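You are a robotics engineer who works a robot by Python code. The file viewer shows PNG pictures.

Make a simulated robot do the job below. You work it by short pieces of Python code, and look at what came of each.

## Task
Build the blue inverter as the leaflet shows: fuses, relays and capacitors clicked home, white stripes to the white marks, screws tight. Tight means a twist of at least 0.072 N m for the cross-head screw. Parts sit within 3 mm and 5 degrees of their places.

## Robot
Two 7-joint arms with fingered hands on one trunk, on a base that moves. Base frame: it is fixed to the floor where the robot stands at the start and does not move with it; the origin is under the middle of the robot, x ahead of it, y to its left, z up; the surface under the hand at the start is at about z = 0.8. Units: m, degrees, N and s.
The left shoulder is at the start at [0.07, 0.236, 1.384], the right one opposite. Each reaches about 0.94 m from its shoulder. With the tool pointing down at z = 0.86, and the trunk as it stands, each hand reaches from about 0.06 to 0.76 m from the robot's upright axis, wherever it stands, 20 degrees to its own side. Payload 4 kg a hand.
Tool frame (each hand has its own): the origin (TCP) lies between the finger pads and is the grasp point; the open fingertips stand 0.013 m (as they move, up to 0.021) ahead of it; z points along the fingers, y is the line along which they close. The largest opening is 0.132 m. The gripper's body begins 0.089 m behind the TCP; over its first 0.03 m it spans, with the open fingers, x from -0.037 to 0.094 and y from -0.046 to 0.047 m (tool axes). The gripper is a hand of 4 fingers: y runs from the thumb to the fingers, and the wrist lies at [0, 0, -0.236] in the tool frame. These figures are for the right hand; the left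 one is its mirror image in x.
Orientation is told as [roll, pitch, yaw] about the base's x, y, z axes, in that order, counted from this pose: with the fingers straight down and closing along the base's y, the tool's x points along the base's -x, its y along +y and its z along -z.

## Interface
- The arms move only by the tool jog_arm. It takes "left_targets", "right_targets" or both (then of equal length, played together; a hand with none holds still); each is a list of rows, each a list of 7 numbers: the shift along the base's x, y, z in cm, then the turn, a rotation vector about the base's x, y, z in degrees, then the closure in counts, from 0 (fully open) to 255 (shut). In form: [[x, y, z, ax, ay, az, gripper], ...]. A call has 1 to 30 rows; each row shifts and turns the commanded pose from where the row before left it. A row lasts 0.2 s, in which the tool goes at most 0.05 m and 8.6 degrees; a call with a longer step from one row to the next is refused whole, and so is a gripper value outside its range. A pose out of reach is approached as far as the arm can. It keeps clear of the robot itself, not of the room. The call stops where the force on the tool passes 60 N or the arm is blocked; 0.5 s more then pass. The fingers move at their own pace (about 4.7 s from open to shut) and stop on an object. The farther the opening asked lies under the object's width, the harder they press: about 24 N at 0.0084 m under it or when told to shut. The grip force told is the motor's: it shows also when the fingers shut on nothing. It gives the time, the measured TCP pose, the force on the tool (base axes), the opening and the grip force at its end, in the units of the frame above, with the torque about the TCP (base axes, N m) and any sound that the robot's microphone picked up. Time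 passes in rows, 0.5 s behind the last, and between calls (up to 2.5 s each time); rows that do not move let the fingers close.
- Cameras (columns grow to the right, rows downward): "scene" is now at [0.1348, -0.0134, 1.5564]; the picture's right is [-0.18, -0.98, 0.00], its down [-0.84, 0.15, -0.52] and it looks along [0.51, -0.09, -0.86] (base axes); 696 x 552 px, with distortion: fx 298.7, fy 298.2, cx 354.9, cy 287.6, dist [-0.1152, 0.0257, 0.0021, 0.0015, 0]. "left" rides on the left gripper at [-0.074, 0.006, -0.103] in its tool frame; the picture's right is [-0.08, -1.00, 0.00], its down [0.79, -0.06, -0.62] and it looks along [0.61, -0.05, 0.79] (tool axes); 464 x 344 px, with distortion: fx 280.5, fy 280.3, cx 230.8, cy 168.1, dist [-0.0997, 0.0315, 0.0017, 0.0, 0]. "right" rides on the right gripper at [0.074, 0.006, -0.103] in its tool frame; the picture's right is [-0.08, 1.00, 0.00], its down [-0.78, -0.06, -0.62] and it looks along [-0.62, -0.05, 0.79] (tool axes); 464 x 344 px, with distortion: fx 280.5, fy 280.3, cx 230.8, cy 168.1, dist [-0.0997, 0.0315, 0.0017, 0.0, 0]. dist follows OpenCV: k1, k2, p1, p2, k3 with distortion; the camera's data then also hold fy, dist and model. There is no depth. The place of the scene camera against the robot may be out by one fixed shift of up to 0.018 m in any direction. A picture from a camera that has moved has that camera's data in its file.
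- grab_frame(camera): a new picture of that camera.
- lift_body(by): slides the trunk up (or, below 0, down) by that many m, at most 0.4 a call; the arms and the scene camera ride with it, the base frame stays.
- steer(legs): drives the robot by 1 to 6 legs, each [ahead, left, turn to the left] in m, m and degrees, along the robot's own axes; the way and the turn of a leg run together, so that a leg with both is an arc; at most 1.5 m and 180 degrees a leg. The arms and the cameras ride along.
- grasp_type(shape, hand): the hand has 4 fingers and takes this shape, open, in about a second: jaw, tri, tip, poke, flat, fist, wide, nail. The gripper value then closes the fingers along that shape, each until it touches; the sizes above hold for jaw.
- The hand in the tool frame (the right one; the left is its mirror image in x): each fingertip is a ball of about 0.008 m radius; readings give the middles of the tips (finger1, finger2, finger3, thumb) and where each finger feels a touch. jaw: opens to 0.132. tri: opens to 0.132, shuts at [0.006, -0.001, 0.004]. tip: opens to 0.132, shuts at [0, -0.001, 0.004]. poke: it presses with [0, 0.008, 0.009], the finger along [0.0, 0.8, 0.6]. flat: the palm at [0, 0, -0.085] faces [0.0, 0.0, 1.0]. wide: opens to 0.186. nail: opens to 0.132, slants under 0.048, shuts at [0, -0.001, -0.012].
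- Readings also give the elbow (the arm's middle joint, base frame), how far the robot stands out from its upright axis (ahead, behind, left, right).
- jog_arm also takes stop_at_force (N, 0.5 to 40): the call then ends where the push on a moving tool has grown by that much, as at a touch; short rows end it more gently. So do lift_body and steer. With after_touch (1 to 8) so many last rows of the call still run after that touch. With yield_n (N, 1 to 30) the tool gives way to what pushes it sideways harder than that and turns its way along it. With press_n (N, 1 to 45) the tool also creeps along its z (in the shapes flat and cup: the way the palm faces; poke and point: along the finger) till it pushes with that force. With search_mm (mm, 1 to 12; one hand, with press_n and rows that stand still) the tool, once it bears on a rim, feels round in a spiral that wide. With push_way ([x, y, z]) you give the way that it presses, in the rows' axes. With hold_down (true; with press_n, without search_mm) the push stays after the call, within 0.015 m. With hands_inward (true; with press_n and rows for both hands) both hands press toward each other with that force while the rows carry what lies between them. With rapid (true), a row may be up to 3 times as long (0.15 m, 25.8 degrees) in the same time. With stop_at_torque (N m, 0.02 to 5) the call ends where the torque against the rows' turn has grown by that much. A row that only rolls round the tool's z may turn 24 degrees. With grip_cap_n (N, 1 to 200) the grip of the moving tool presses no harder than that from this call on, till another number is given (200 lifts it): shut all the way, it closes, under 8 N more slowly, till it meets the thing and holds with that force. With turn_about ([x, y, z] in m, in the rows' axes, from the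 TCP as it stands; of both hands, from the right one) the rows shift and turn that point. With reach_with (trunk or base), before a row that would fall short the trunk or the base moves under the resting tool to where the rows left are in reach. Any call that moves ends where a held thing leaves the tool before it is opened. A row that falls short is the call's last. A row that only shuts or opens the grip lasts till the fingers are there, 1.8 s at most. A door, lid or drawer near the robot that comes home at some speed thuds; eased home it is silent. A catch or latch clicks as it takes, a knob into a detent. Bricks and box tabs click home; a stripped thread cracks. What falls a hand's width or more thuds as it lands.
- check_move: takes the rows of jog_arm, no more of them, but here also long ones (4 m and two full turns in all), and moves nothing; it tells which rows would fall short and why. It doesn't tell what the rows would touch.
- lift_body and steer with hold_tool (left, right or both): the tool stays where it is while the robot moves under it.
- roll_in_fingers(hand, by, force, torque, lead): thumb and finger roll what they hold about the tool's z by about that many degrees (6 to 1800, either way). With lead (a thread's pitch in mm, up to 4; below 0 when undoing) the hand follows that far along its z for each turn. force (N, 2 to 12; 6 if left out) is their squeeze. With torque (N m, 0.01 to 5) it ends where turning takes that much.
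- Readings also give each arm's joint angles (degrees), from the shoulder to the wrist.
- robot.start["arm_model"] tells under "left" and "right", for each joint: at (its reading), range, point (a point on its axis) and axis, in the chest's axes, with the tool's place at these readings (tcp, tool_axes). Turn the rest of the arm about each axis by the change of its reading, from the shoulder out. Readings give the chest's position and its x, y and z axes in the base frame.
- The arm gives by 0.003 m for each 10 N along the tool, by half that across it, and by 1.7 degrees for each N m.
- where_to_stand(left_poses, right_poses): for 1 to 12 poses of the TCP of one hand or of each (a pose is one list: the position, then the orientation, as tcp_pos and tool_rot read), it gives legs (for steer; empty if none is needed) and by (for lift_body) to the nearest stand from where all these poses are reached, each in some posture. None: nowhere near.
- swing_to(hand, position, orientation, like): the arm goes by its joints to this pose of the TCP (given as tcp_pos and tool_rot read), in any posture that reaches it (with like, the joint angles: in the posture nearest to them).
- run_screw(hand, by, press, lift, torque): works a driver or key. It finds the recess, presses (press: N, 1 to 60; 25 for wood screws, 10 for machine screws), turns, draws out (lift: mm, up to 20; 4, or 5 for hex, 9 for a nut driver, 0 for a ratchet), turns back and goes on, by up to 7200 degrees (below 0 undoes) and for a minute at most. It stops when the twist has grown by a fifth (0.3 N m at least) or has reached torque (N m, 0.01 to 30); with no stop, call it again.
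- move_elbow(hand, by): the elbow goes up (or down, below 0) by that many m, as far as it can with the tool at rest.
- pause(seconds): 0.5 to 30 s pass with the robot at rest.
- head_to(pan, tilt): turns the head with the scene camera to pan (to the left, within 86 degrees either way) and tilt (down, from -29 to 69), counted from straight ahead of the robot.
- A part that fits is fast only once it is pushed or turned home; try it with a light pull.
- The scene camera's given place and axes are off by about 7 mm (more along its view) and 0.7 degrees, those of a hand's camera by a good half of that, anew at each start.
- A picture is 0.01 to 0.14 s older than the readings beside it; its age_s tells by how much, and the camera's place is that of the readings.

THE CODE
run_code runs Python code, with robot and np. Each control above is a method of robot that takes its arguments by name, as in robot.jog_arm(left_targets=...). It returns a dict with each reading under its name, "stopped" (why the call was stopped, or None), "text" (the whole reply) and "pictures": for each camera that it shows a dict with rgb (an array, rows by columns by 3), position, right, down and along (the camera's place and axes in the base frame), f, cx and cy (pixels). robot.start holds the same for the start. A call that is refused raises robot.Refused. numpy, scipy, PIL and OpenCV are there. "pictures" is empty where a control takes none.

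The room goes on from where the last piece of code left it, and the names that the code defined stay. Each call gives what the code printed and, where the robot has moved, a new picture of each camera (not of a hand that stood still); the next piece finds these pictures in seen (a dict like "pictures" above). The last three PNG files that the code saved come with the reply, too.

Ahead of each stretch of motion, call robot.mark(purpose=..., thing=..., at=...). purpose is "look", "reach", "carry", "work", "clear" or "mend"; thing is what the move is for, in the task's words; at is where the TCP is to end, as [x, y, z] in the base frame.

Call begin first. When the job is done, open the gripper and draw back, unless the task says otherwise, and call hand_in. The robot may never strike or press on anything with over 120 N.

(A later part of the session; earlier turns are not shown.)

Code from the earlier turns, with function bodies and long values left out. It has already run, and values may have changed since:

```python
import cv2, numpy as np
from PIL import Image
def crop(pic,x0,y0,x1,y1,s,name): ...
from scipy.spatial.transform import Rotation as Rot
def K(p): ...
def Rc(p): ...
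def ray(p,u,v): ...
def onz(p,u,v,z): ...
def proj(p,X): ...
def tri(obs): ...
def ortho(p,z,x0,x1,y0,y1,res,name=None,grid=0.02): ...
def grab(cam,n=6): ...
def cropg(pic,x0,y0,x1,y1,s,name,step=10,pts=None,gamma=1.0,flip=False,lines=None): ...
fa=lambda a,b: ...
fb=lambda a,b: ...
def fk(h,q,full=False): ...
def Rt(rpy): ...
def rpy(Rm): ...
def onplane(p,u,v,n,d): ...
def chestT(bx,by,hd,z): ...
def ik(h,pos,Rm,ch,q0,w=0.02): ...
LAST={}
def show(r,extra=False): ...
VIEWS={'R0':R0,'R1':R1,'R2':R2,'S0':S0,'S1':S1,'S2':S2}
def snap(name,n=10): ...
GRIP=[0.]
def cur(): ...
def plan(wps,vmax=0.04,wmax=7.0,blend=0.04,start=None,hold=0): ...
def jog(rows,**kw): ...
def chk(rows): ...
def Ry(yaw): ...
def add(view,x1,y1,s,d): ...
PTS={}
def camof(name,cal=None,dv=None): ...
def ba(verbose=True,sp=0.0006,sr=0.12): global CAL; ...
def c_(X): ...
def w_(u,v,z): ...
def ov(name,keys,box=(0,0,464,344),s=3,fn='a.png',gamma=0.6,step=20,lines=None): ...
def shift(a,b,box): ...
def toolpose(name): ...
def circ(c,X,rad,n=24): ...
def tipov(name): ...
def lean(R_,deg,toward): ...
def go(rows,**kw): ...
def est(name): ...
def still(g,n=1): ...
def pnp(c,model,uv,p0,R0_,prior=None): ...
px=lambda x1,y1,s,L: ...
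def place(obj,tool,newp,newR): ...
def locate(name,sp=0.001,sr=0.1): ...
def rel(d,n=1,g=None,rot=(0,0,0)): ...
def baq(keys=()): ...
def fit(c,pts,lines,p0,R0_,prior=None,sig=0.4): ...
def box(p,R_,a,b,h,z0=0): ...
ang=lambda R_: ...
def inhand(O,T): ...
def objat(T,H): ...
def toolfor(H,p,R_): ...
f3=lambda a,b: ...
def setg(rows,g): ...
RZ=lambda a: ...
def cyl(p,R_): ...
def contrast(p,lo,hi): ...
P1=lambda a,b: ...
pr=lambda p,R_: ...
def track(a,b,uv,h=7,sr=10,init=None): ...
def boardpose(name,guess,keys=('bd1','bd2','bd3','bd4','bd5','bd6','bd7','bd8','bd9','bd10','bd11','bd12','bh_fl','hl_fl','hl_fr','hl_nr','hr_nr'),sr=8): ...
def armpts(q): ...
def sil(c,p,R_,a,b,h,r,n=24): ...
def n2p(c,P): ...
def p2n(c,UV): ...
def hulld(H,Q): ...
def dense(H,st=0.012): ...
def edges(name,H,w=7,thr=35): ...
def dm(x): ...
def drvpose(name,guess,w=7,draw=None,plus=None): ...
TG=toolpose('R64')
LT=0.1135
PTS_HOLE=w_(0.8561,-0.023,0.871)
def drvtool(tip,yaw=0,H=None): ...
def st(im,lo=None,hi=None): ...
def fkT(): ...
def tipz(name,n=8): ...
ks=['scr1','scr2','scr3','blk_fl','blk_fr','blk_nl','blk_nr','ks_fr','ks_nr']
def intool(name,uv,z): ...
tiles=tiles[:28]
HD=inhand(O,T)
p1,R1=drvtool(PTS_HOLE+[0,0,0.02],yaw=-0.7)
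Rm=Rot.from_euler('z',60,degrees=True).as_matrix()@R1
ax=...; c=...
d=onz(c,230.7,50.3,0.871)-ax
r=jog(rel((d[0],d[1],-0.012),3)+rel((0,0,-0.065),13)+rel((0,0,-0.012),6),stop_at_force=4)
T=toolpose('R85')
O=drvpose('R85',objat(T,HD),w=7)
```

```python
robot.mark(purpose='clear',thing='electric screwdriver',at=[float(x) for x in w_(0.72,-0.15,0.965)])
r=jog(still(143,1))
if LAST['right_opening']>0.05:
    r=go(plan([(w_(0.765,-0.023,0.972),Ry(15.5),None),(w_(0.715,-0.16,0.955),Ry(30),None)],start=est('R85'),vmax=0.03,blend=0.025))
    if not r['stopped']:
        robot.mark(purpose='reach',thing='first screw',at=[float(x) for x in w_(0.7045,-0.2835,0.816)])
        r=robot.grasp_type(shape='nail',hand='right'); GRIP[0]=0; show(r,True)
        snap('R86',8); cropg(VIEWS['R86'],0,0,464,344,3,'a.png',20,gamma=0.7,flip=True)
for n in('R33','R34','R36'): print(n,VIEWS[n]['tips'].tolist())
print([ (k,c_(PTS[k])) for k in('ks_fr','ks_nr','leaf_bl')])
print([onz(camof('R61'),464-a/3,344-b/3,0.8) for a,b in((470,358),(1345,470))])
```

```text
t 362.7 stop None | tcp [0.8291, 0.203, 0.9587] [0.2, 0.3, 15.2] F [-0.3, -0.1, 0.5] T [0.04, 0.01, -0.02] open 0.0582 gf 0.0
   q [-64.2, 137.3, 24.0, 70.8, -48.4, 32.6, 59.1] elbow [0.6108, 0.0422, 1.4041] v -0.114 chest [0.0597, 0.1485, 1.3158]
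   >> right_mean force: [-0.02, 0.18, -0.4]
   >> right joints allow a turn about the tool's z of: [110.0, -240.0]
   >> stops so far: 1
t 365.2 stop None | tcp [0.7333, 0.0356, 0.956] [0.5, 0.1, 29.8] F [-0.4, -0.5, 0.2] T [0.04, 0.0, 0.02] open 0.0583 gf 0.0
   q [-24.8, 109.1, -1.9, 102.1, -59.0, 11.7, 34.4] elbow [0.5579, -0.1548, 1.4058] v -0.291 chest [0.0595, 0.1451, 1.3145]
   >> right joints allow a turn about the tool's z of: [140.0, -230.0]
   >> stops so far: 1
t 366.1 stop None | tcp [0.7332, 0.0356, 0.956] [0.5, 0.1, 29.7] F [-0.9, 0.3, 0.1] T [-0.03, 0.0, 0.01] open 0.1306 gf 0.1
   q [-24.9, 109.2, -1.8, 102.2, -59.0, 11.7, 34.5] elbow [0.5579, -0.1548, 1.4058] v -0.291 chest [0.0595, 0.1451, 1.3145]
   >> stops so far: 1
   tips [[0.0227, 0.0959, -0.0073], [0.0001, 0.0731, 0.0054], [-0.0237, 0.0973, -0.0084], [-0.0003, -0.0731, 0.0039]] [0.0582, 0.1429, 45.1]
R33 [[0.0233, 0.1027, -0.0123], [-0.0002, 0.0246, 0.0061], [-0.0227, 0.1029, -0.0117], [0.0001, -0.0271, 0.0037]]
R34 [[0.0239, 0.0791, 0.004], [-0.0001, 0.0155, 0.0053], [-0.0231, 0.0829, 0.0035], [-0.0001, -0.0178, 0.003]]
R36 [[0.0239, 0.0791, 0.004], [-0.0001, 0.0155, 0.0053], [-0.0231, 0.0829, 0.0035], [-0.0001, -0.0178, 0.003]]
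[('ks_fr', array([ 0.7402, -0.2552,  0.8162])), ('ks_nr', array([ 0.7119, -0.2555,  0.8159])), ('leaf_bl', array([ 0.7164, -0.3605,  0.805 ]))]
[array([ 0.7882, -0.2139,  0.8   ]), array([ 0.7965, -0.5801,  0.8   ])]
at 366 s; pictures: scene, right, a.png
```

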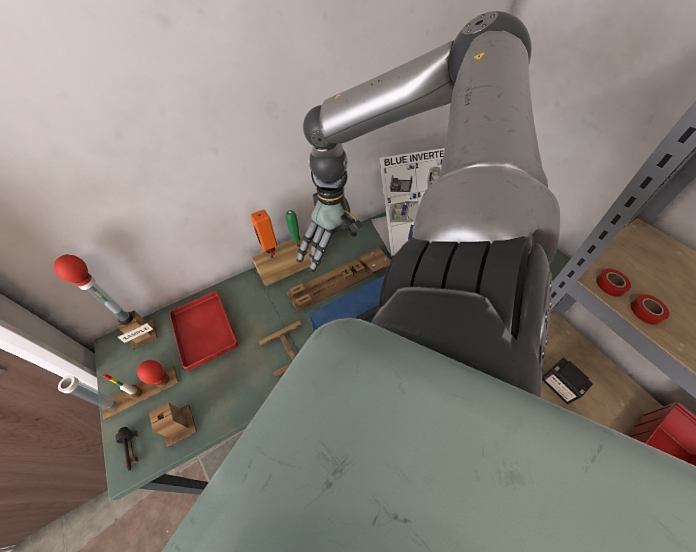

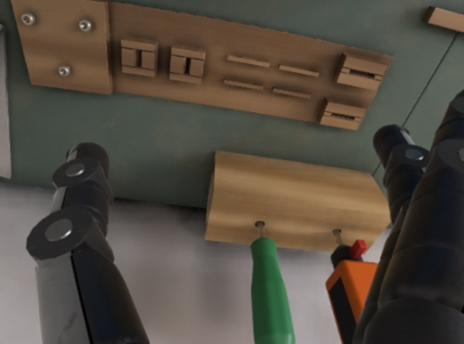

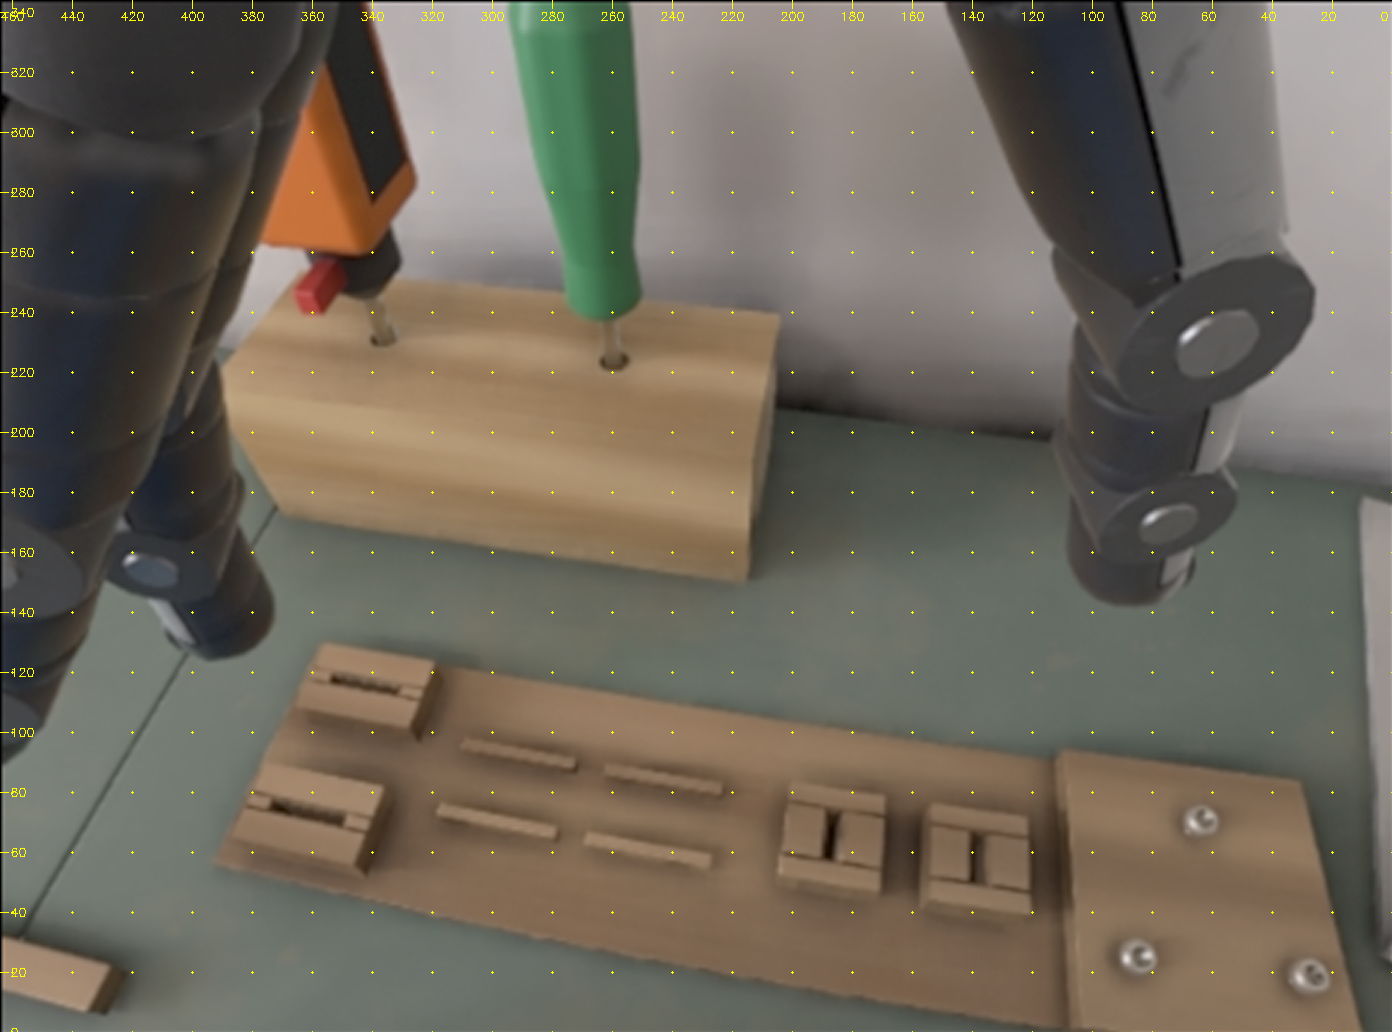

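```python
rows=plan([(w_(0.705,-0.26,0.905),Ry(45),218),(w_(0.7042,-0.2832,0.85),Ry(45),218)],start=est('R86'),vmax=0.012,wmax=4)
rows=setg(rows,218); print(len(rows))
r=go(rows)
if not r['stopped']:
    print(LAST['right_fingertips']); snap('R87',16); ov('R87',ks,s=3,fn='a.png')
```

```text
17
t 370.4 stop None | tcp [0.7542, -0.0855, 0.8476] [-0.1, 0.0, 45.3] F [0.0, -0.5, -0.9] T [0.02, -0.01, 0.0] open 0.0197 gf 0.1
   q [-26.3, 97.5, -14.0, 85.9, -49.8, 9.1, -0.1] elbow [0.5494, -0.1863, 1.3355] v -0.320 chest [0.0595, 0.1446, 1.3145]
   >> right joints allow a turn about the tool's z of: [170.0, -210.0]
   >> stops so far: 1
[[0.0235, 0.1009, -0.0104], [-0.0003, 0.0168, -0.0111], [-0.0235, 0.1033, -0.0115], [0.0005, -0.0178, -0.0129]]
at 370 s; pictures: scene, right, a.png
```

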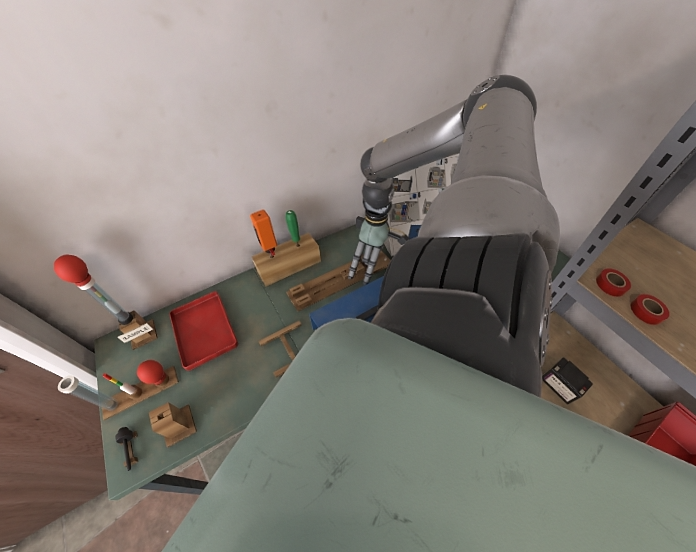

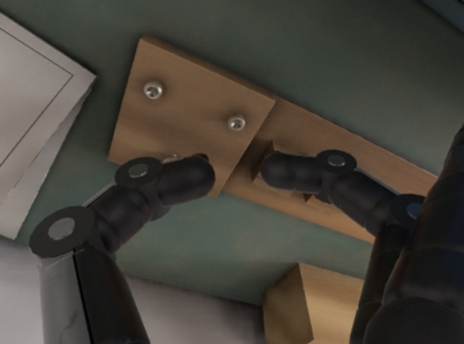

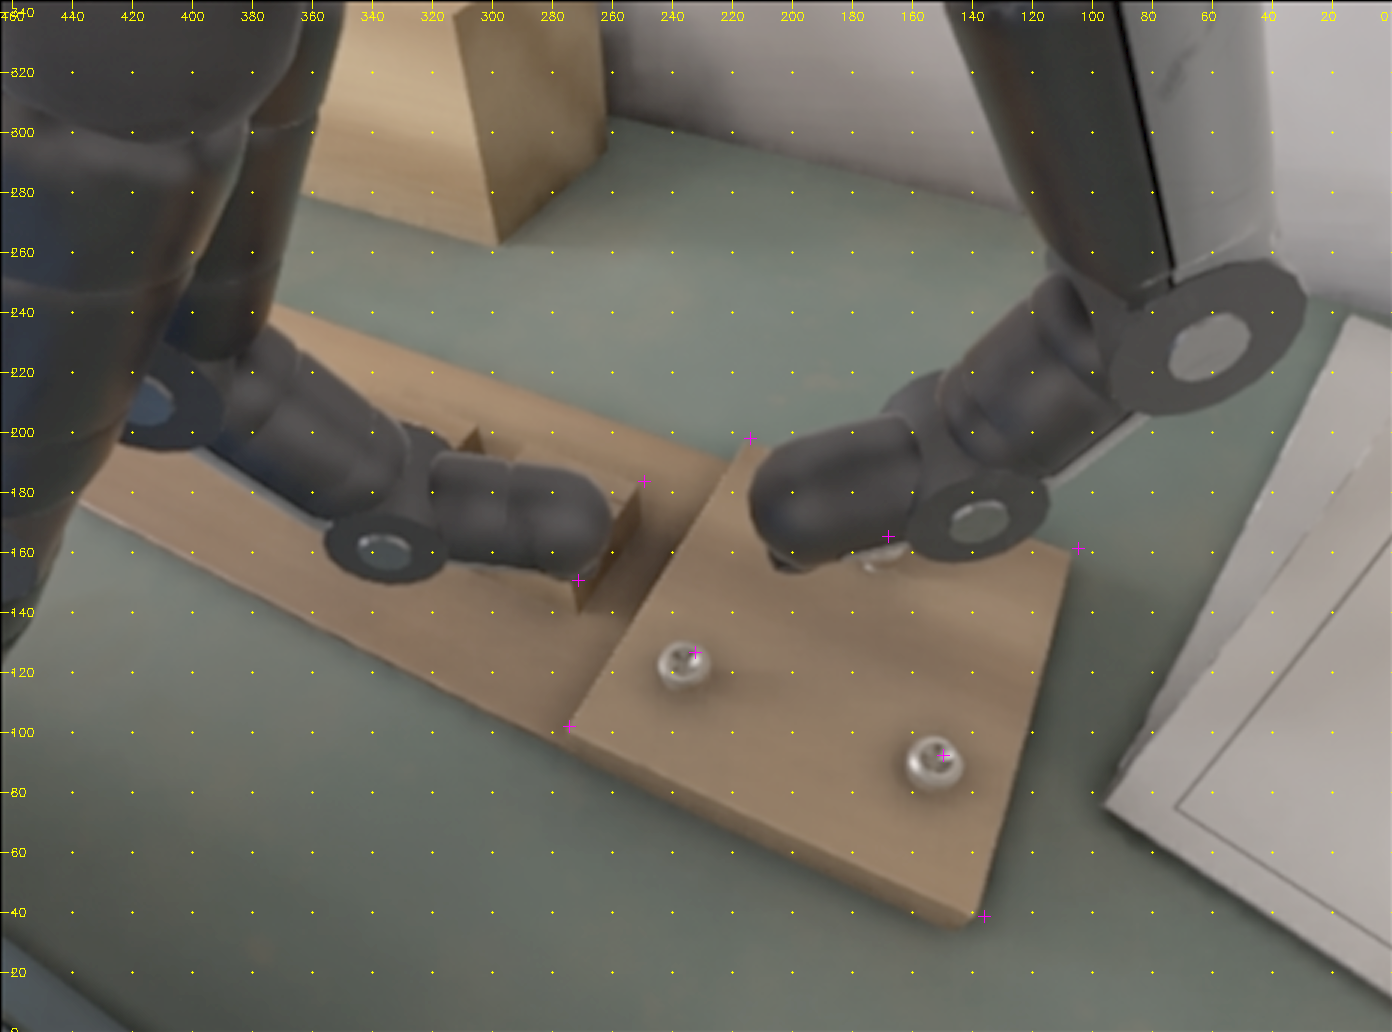

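```python
snap('R87',40)
for k,(a,b,x) in dict(DIP=(384,551,.0075),PIP=(140,402,.009),IP=(979,521,.009),MCP=(1210,346,.0105),ftip=(560,517,0),ttip=(806,500,0),tnail=(775,563,0),fnail=(590,570,0)).items():
    c=camof('R87'); T=toolpose('R87'); X=onplane(c,464-a/3,344-b/3,T[1][:,0],T[1][:,0]@T[0]+x); print(k,np.round(T[1].T@(X-T[0])*1e3,1),'mm/px3 %.3f'%((X-c['position'])@c['along']/280/3*1e3))
ov('R87',ks,box=(130,30,300,210),s=7,fn='a.png',step=10,gamma=0.7); print({k:np.round((np.array([300,210])-proj(camof('R87'),PTS[k])[0])*7).tolist() for k in ks})
```

```text
DIP [  7.5  39.  -16.8] mm/px3 0.128
PIP [  9.   55.8 -46. ] mm/px3 0.099
IP [  9.  -39.1 -17.2] mm/px3 0.131
MCP [ 10.5 -56.7 -47.1] mm/px3 0.103
ftip [  0.   16.8 -12.5] mm/px3 0.139
ttip [  0.  -17.7 -12.9] mm/px3 0.141
tnail [  0.  -14.3   1.8] mm/px3 0.154
fnail [ 0.  14.   0.5] mm/px3 0.151
{'scr1': [473.0, 584.0], 'scr2': [923.0, 313.0], 'scr3': [1053.0, 824.0], 'blk_fl': [603.0, 83.0], 'blk_fr': [1368.0, 341.0], 'blk_nl': [181.0, 757.0], 'blk_nr': [1148.0, 1199.0], 'ks_fr': [355.0, 184.0], 'ks_nr': [201.0, 415.0]}
at 370 s; pictures: a.png
```

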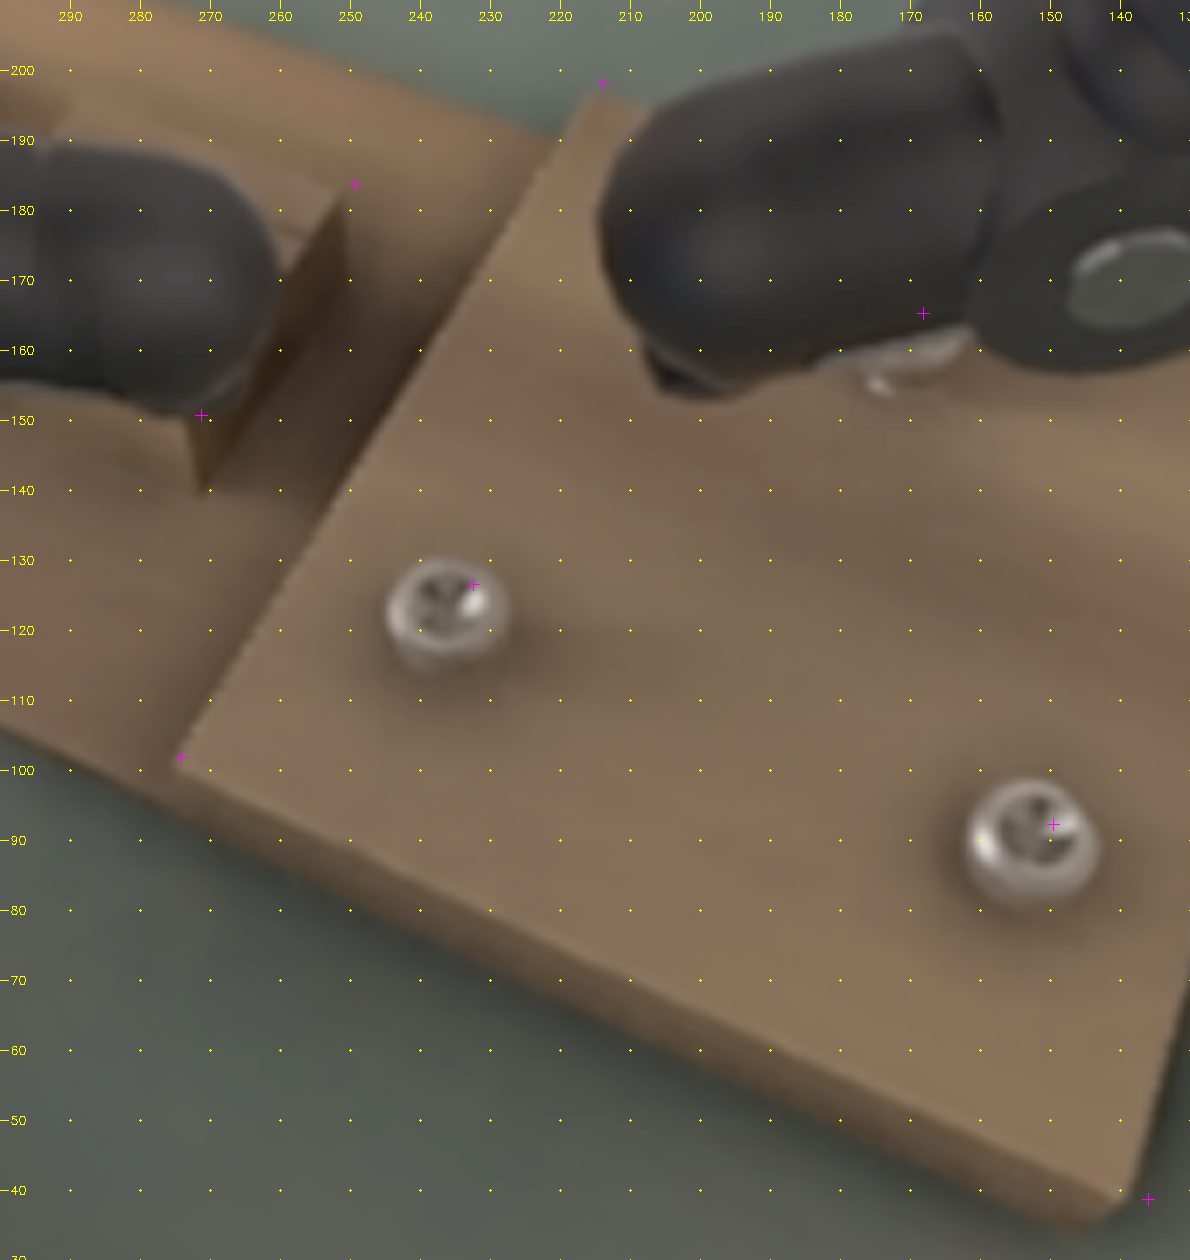

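```python
add('R87',300,210,7,{'blk_fl':(591,90),'blk_nl':(170,764),'blk_nr':(1130,1201),'ks_fr':(344,190),'ks_nr':(186,420),'scr3':(1035,830)})
T=locate('R87'); s1=onz(camof('R87'),300-447/7,210-606/7,0.8188); print(c_(s1),c_(T[0]))
PIN=np.array([0.0001,0.0,-0.012])
d=s1-(T[0]+T[1]@PIN); print(d*1e3)
rows=rel((d[0],d[1],-0.022),2)+rel((0,0,0.8125+0.022-T[0][2]),3)
r=go(rows)
r=jog(rel((0,0,-0.009),6),stop_at_force=2.5)
snap('R88',20); print(c_(est('R88')[0])); ov('R88',ks,box=(150,100,320,240),s=7,fn='a.png',step=10,gamma=0.7)
```

```text
R87 located [ 0.6 -0.7  0.8] [-0.01 -0.02 -0.05] rms 0.20 vs tcp reading [0.4 0.6 0.8]
[ 0.7039 -0.2835  0.8188] [ 0.7045 -0.2835  0.8484]
[ -0.4147  -0.1511 -41.5629]
t 371.8 stop None | tcp [0.7516, -0.086, 0.8116] [-0.1, 0.0, 45.3] F [-0.2, 0.1, -0.8] T [-0.01, 0.02, 0.04] open 0.0197 gf 0.1
   q [-54.1, 99.2, 5.8, 83.1, -41.9, 10.3, 2.5] elbow [0.5616, -0.1676, 1.3258] v -0.305 chest [0.0606, 0.1453, 1.3159]
   >> right joints allow a turn about the tool's z of: [170.0, -210.0]
   >> stops so far: 1
t 373.3 stop stopped in row 5 (right hand): the force on the tool changed by as much as was asked; the commanded pose now lies on the row's line, as far along as the tool got | tcp [0.7523, -0.0855, 0.8094] [-0.2, 0.0, 45.3] F [0.5, 0.5, -0.1] T [0.01, -0.06, -0.01] open 0.0197 gf 0.2
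   q [-56.0, 99.9, 6.4, 82.8, -40.6, 10.7, 3.2] elbow [0.564, -0.1654, 1.3257] v -0.303 chest [0.0604, 0.1452, 1.3159]
   >> right_touch: [-, -, -, [0.0001, -0.0193, -0.003]]
   >> right joints allow a turn about the tool's z of: [170.0, -210.0]
   >> stops so far: 1
   >> stopped in row 5 (right hand): the force on the tool changed by as much as was asked; the commanded pose now lies on the row's line, as far along as the tool got
[ 0.7026 -0.2828  0.8099]
at 373 s; pictures: scene, right, a.png
```

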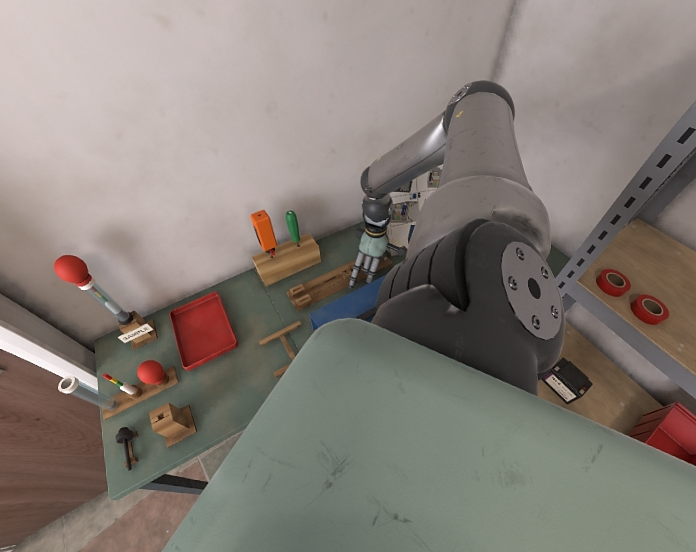

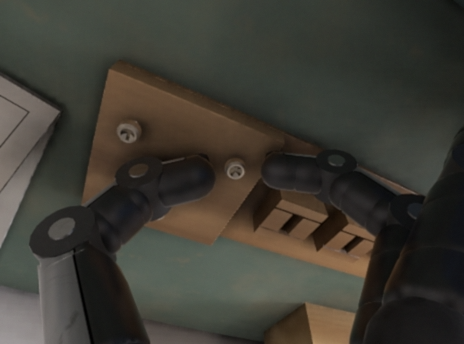

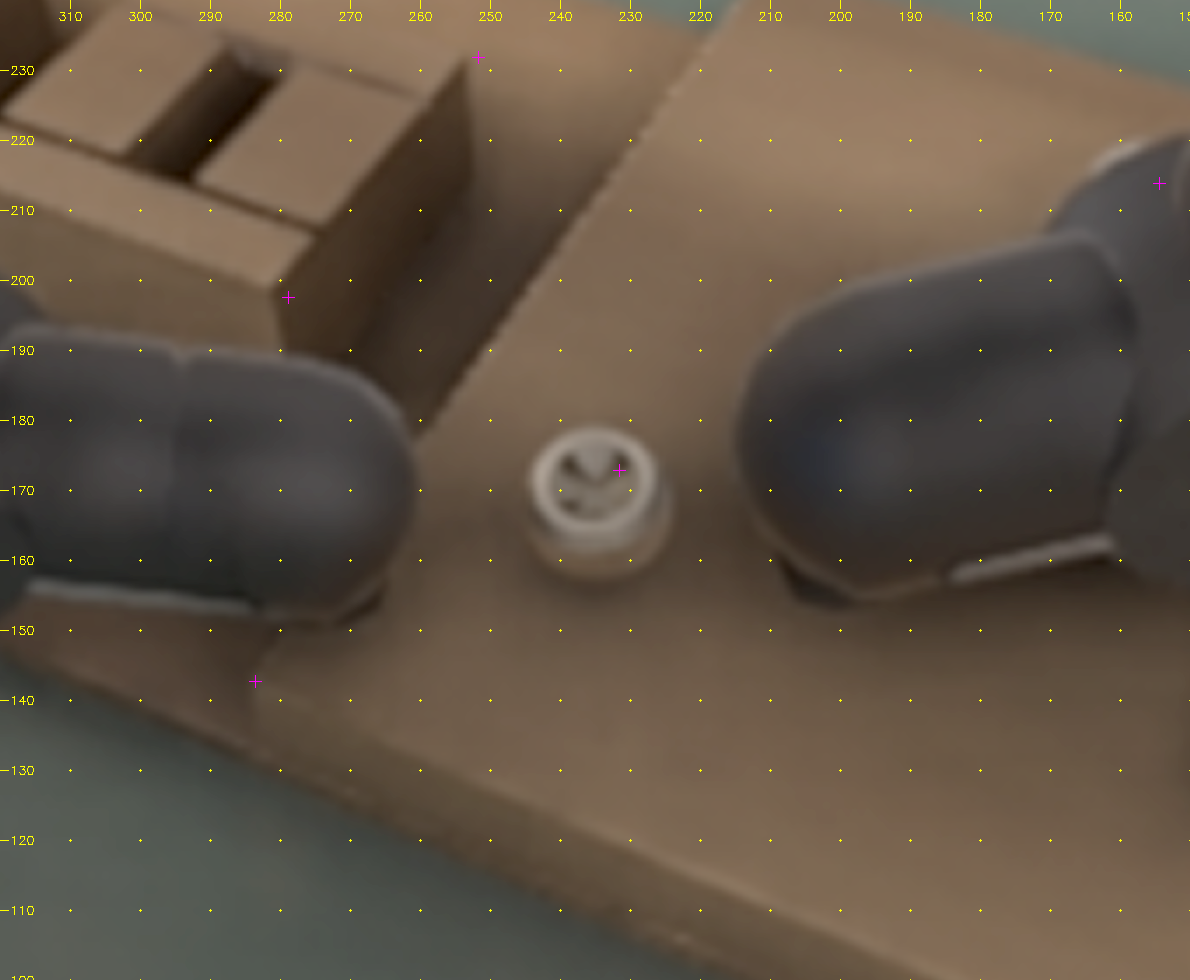

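```python
add('R88',320,240,7,{'blk_nl':(244,690),'ks_fr':(465,62),'ks_nr':(272,298)})
T=locate('R88'); s1=onz(camof('R88'),235.3,171.7,0.8188); print(c_(s1),c_(T[0]),np.round(T[1].T@(s1-T[0])*1e3,1))
e=T[1].T@(s1-T[0])
if abs(e[0])<0.0009:
    r=jog(still(255,1)+still(255,3),grip_cap_n=5); print(LAST['right_fingertips'])
    snap('R89',20); ov('R89',[],box=(150,100,320,240),s=7,fn='a.png',step=10,gamma=0.6)
```

```text
R88 located [ 0.9 -0.2 -0.1] [-0.01 -0.01 -0.05] rms 0.40 vs tcp reading [1.2 0.6 0.5]
[ 0.7051 -0.2831  0.8188] [ 0.7034 -0.2832  0.8099] [-1.5 -0.8 -8.9]
at 373 s; pictures: none, as the robot has not moved
```

```python
X,e_=tri([(camof('R87'),300-447/7,210-606/7),(camof('R88'),235.3,171.7),(camof('R81'),330-390/8,115-535/8)]); e=T[1].T@(X-T[0]); print(c_(X),e_,np.round(e*1e3,1))
d=T[1]@[np.clip(e[0],-.0015,0),0,0]+[0,0,0.0003]
r=jog(rel(d,1,g=222)+still(255,1)+still(255,3),grip_cap_n=5); print(LAST['right_fingertips'])
snap('R89',20); ov('R89',[],box=(150,100,320,240),s=7,fn='a.png',step=10,gamma=0.6)
```

```text
[ 0.703  -0.284   0.8213] [array([-0.1,  0.6]), array([ 0.3, -0.4]), array([-0.2, -0.1])] [  0.7  -0.6 -11.4]
t 374.2 stop stopped in row 3 (right hand): the held thing left the tool; the commanded pose is now the measured one | tcp [0.7522, -0.0866, 0.8088] [-0.1, 0.0, 45.3] F [0.7, -0.3, 0.8] T [0.03, -0.01, -0.03] open 0.0134 gf 0.0
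   q [-55.5, 99.7, 6.2, 82.8, -40.8, 10.7, 3.0] elbow [0.5609, -0.1678, 1.3253] v -0.305 chest [0.0604, 0.1452, 1.3159]
   >> right_mean force: [-0.19, -0.43, 0.15]
   >> right joints allow a turn about the tool's z of: [170.0, -210.0]
   >> stops so far: 1
   >> stopped in row 3 (right hand): the held thing left the tool; the commanded pose is now the measured one
[[0.0235, 0.098, -0.008], [0.0002, 0.0134, -0.0115], [-0.0231, 0.0986, -0.0093], [-0.0002, -0.0162, -0.0127]]
at 374 s; pictures: scene, right, a.png
```

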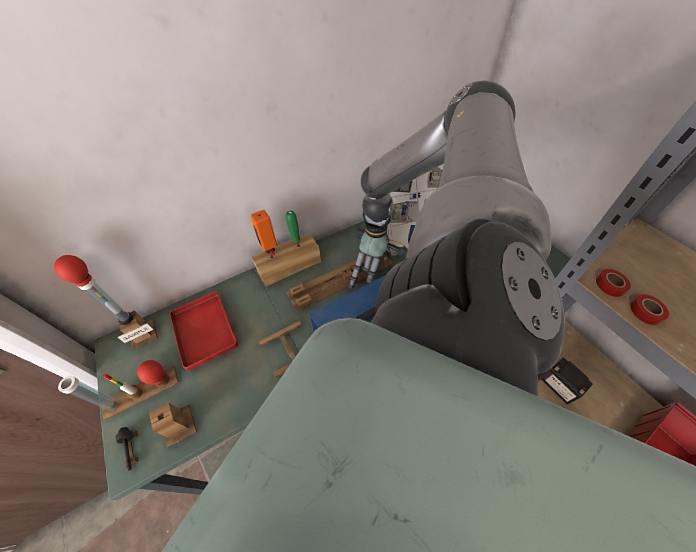

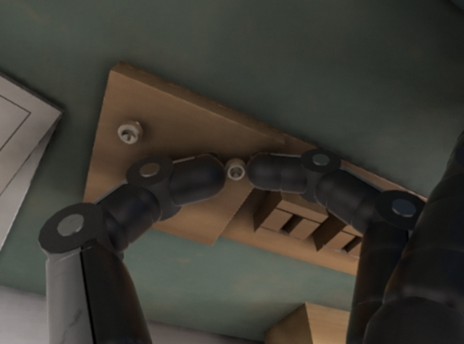

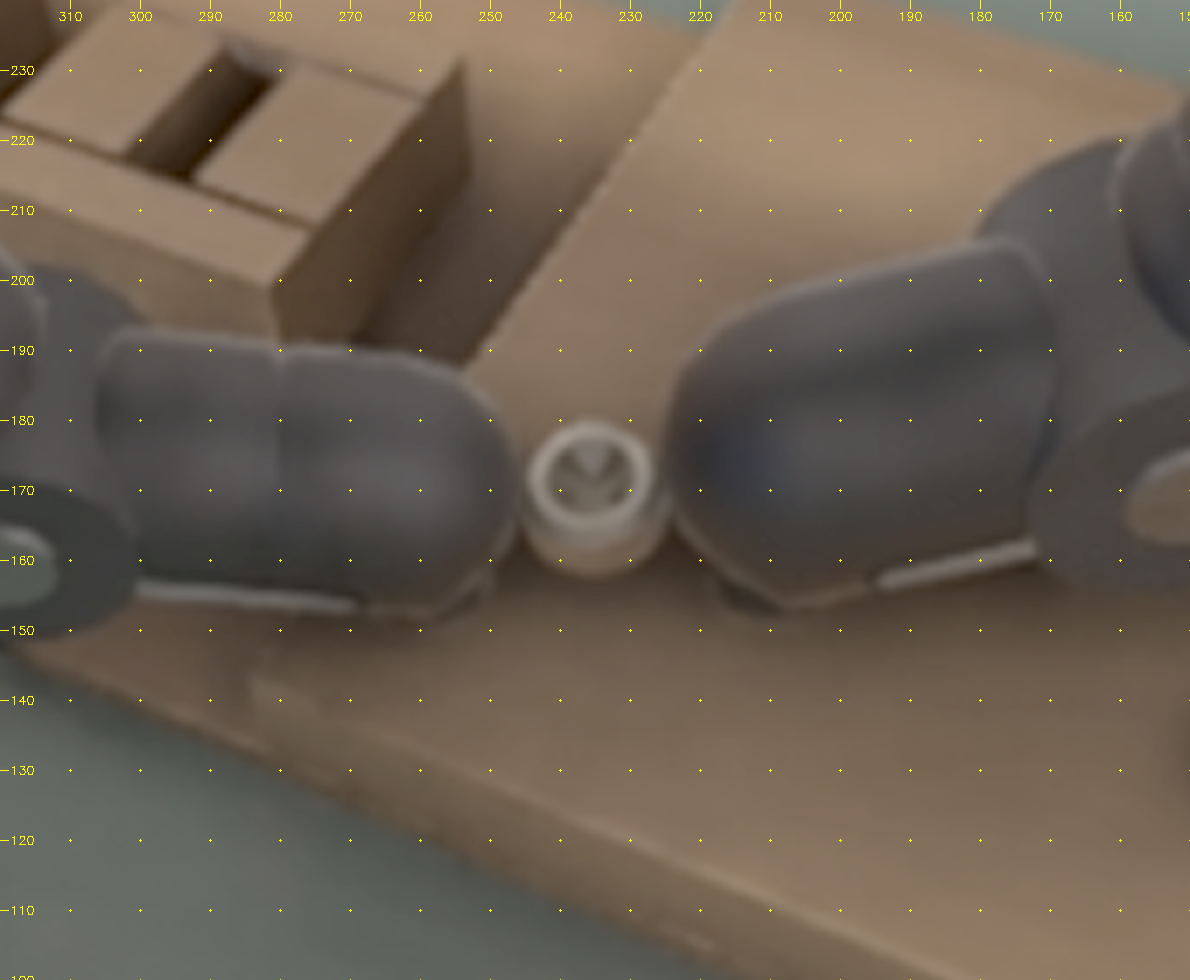

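```python
r=jog(still(255,1)+still(255,3),grip_cap_n=5); print(LAST['right_fingertips'])
snap('R90',12); ov('R90',[],box=(190,130,290,210),s=12,fn='a.png',step=10,gamma=0.6)
```

```text
t 375.4 stop None | tcp [0.7524, -0.0863, 0.8093] [-0.1, 0.0, 45.3] F [-0.3, -0.1, 1.5] T [0.03, 0.0, -0.03] open 0.0051 gf 5.1
   q [-55.5, 99.7, 6.2, 82.8, -40.9, 10.7, 3.0] elbow [0.5609, -0.1678, 1.3253] v -0.305 chest [0.0603, 0.1453, 1.3159]
   >> right_mean force: [-0.26, 0.29, 0.64]
   >> right_touch: [-, [-0.001, 0.0036, -0.0093], -, [-0.0009, -0.0052, -0.0102]]
   >> right joints allow a turn about the tool's z of: [170.0, -210.0]
   >> stops so far: 1
[[0.0237, 0.0918, -0.0027], [0.0008, 0.009, -0.0122], [-0.0231, 0.0905, -0.003], [0.0, -0.0129, -0.0137]]
at 375 s; pictures: scene, right, a.png
```

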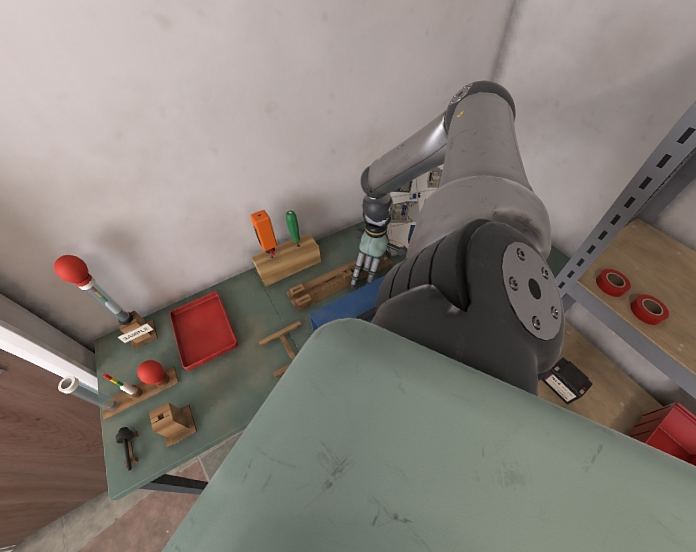

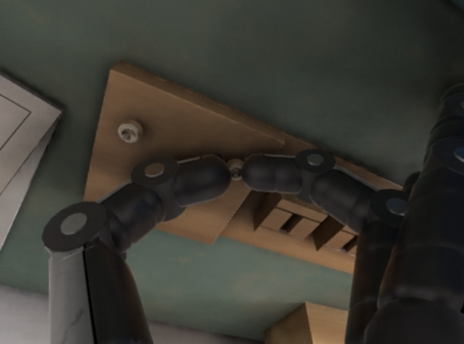

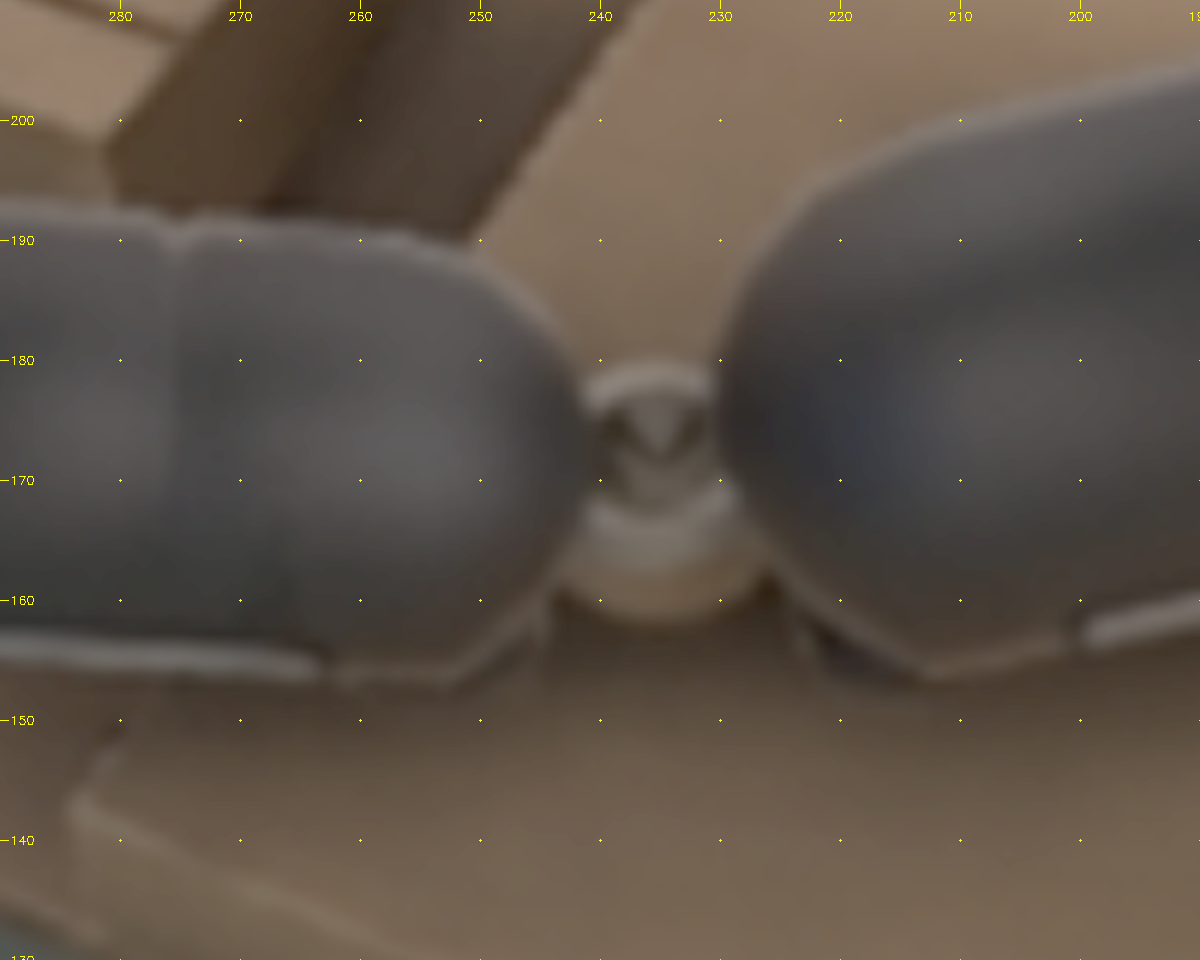

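```python
robot.mark(purpose='carry',thing='first screw',at=[float(x) for x in w_(0.4235,-0.486,0.828)])
r=jog(rel((0,0,.004),1)+rel((0,0,.024),3)); print(LAST['right_fingertips'])
snap('R91',24); ov('R91',[],box=(190,120,290,200),s=12,fn='a.png',step=10,gamma=0.6)
```

```text
t 376.6 stop stopped in row 4 (right hand): the held thing left the tool; the commanded pose is now the measured one | tcp [0.7535, -0.0851, 0.8353] [-0.1, -0.1, 45.3] F [-0.3, -0.5, 0.0] T [-0.02, -0.04, 0.03] open 0.0001 gf 0.1
   q [-33.8, 94.9, -5.3, 84.4, -50.9, 7.4, -2.0] elbow [0.5476, -0.192, 1.3207] v -0.325 chest [0.0604, 0.1452, 1.3161]
   >> right joints allow a turn about the tool's z of: [190.0, -210.0]
   >> stops so far: 1
   >> stopped in row 4 (right hand): the held thing left the tool; the commanded pose is now the measured one
[[0.0238, 0.0979, -0.0075], [-0.0005, 0.0063, -0.0127], [-0.0225, 0.0955, -0.006], [-0.0005, -0.0104, -0.0128]]
at 377 s; pictures: scene, right, a.png
```

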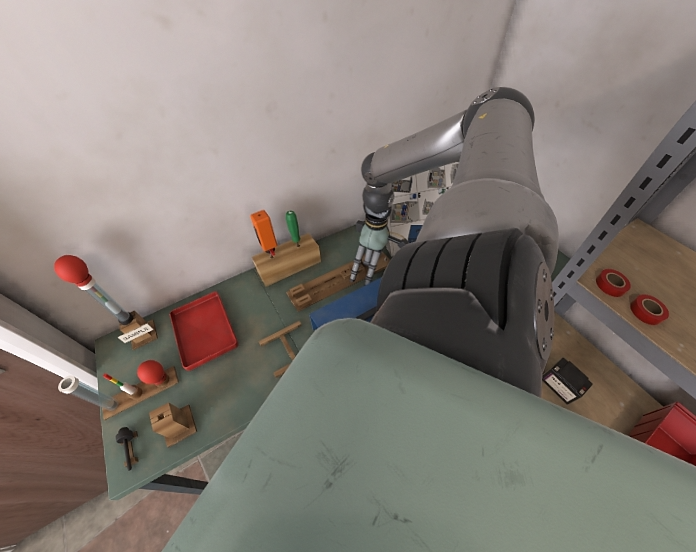

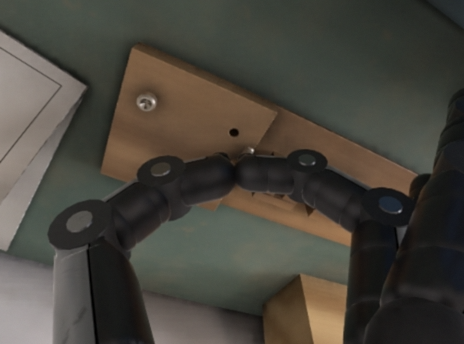

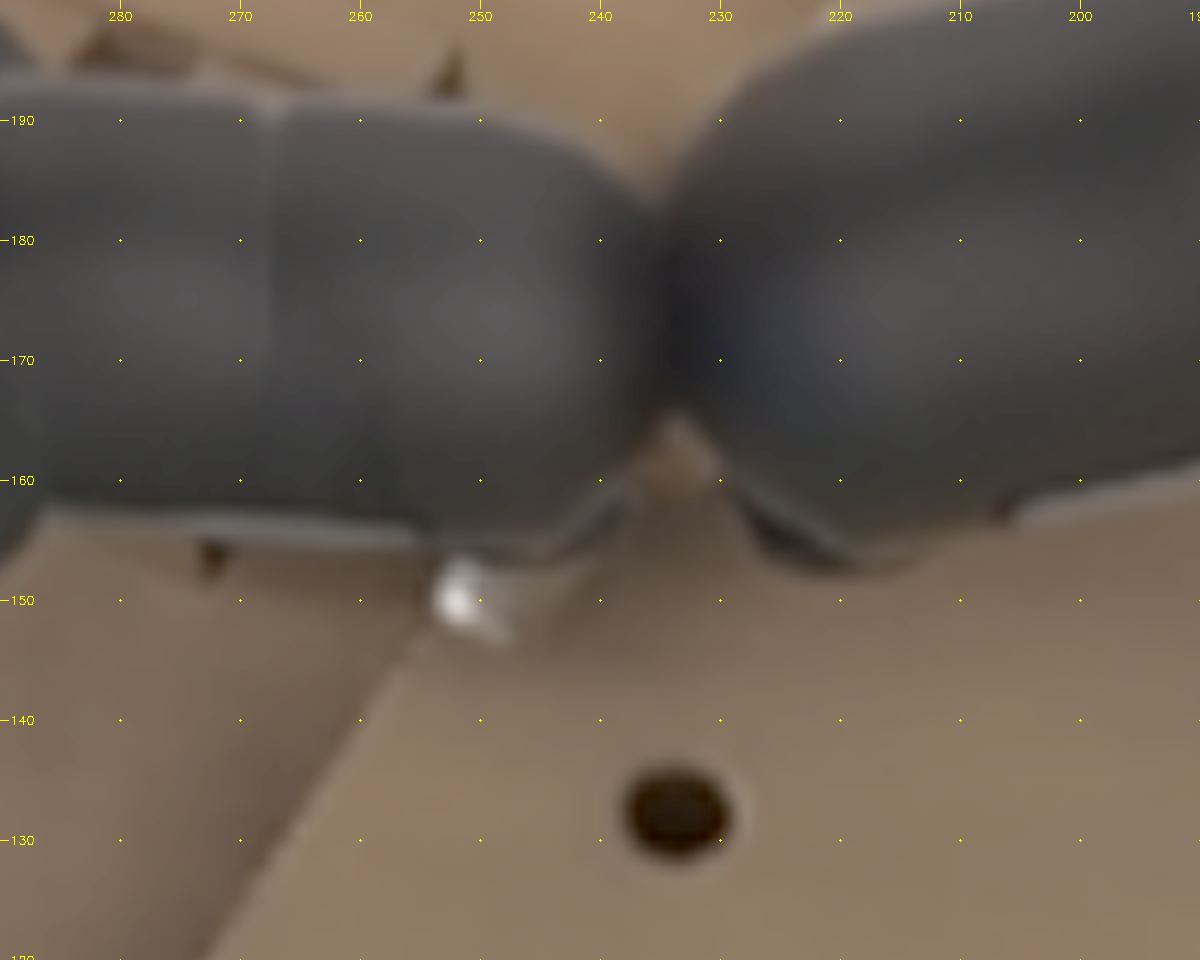

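```python
S=grab('scene',20); cropg(S,345,240,400,290,16,'b.png',5)
robot.mark(purpose='mend',thing='first screw',at=[float(x) for x in LAST['right_tcp_pos']])
r=jog(still(205,1)); print(LAST['right_fingertips'])
snap('R92',30); ov('R92',ks,box=(180,100,300,200),s=11,fn='a.png',step=10,gamma=0.7)
```

```text
t 377.7 stop None | tcp [0.7533, -0.0854, 0.8354] [-0.1, 0.0, 45.3] F [-0.3, 0.0, 0.3] T [0.03, -0.01, 0.0] open 0.0245 gf 0.0
   q [-34.0, 95.0, -5.2, 84.4, -51.0, 7.4, -1.9] elbow [0.5492, -0.1886, 1.3231] v -0.322 chest [0.0604, 0.1452, 1.3161]
   >> right_mean force: [-0.08, -0.07, 0.25]
   >> right joints allow a turn about the tool's z of: [190.0, -210.0]
   >> stops so far: 1
[[0.023, 0.1035, -0.0113], [-0.0003, 0.0209, -0.0111], [-0.0218, 0.1013, -0.0121], [0.0004, -0.0221, -0.0133]]
at 378 s; pictures: scene, right, b.png, a.png
```

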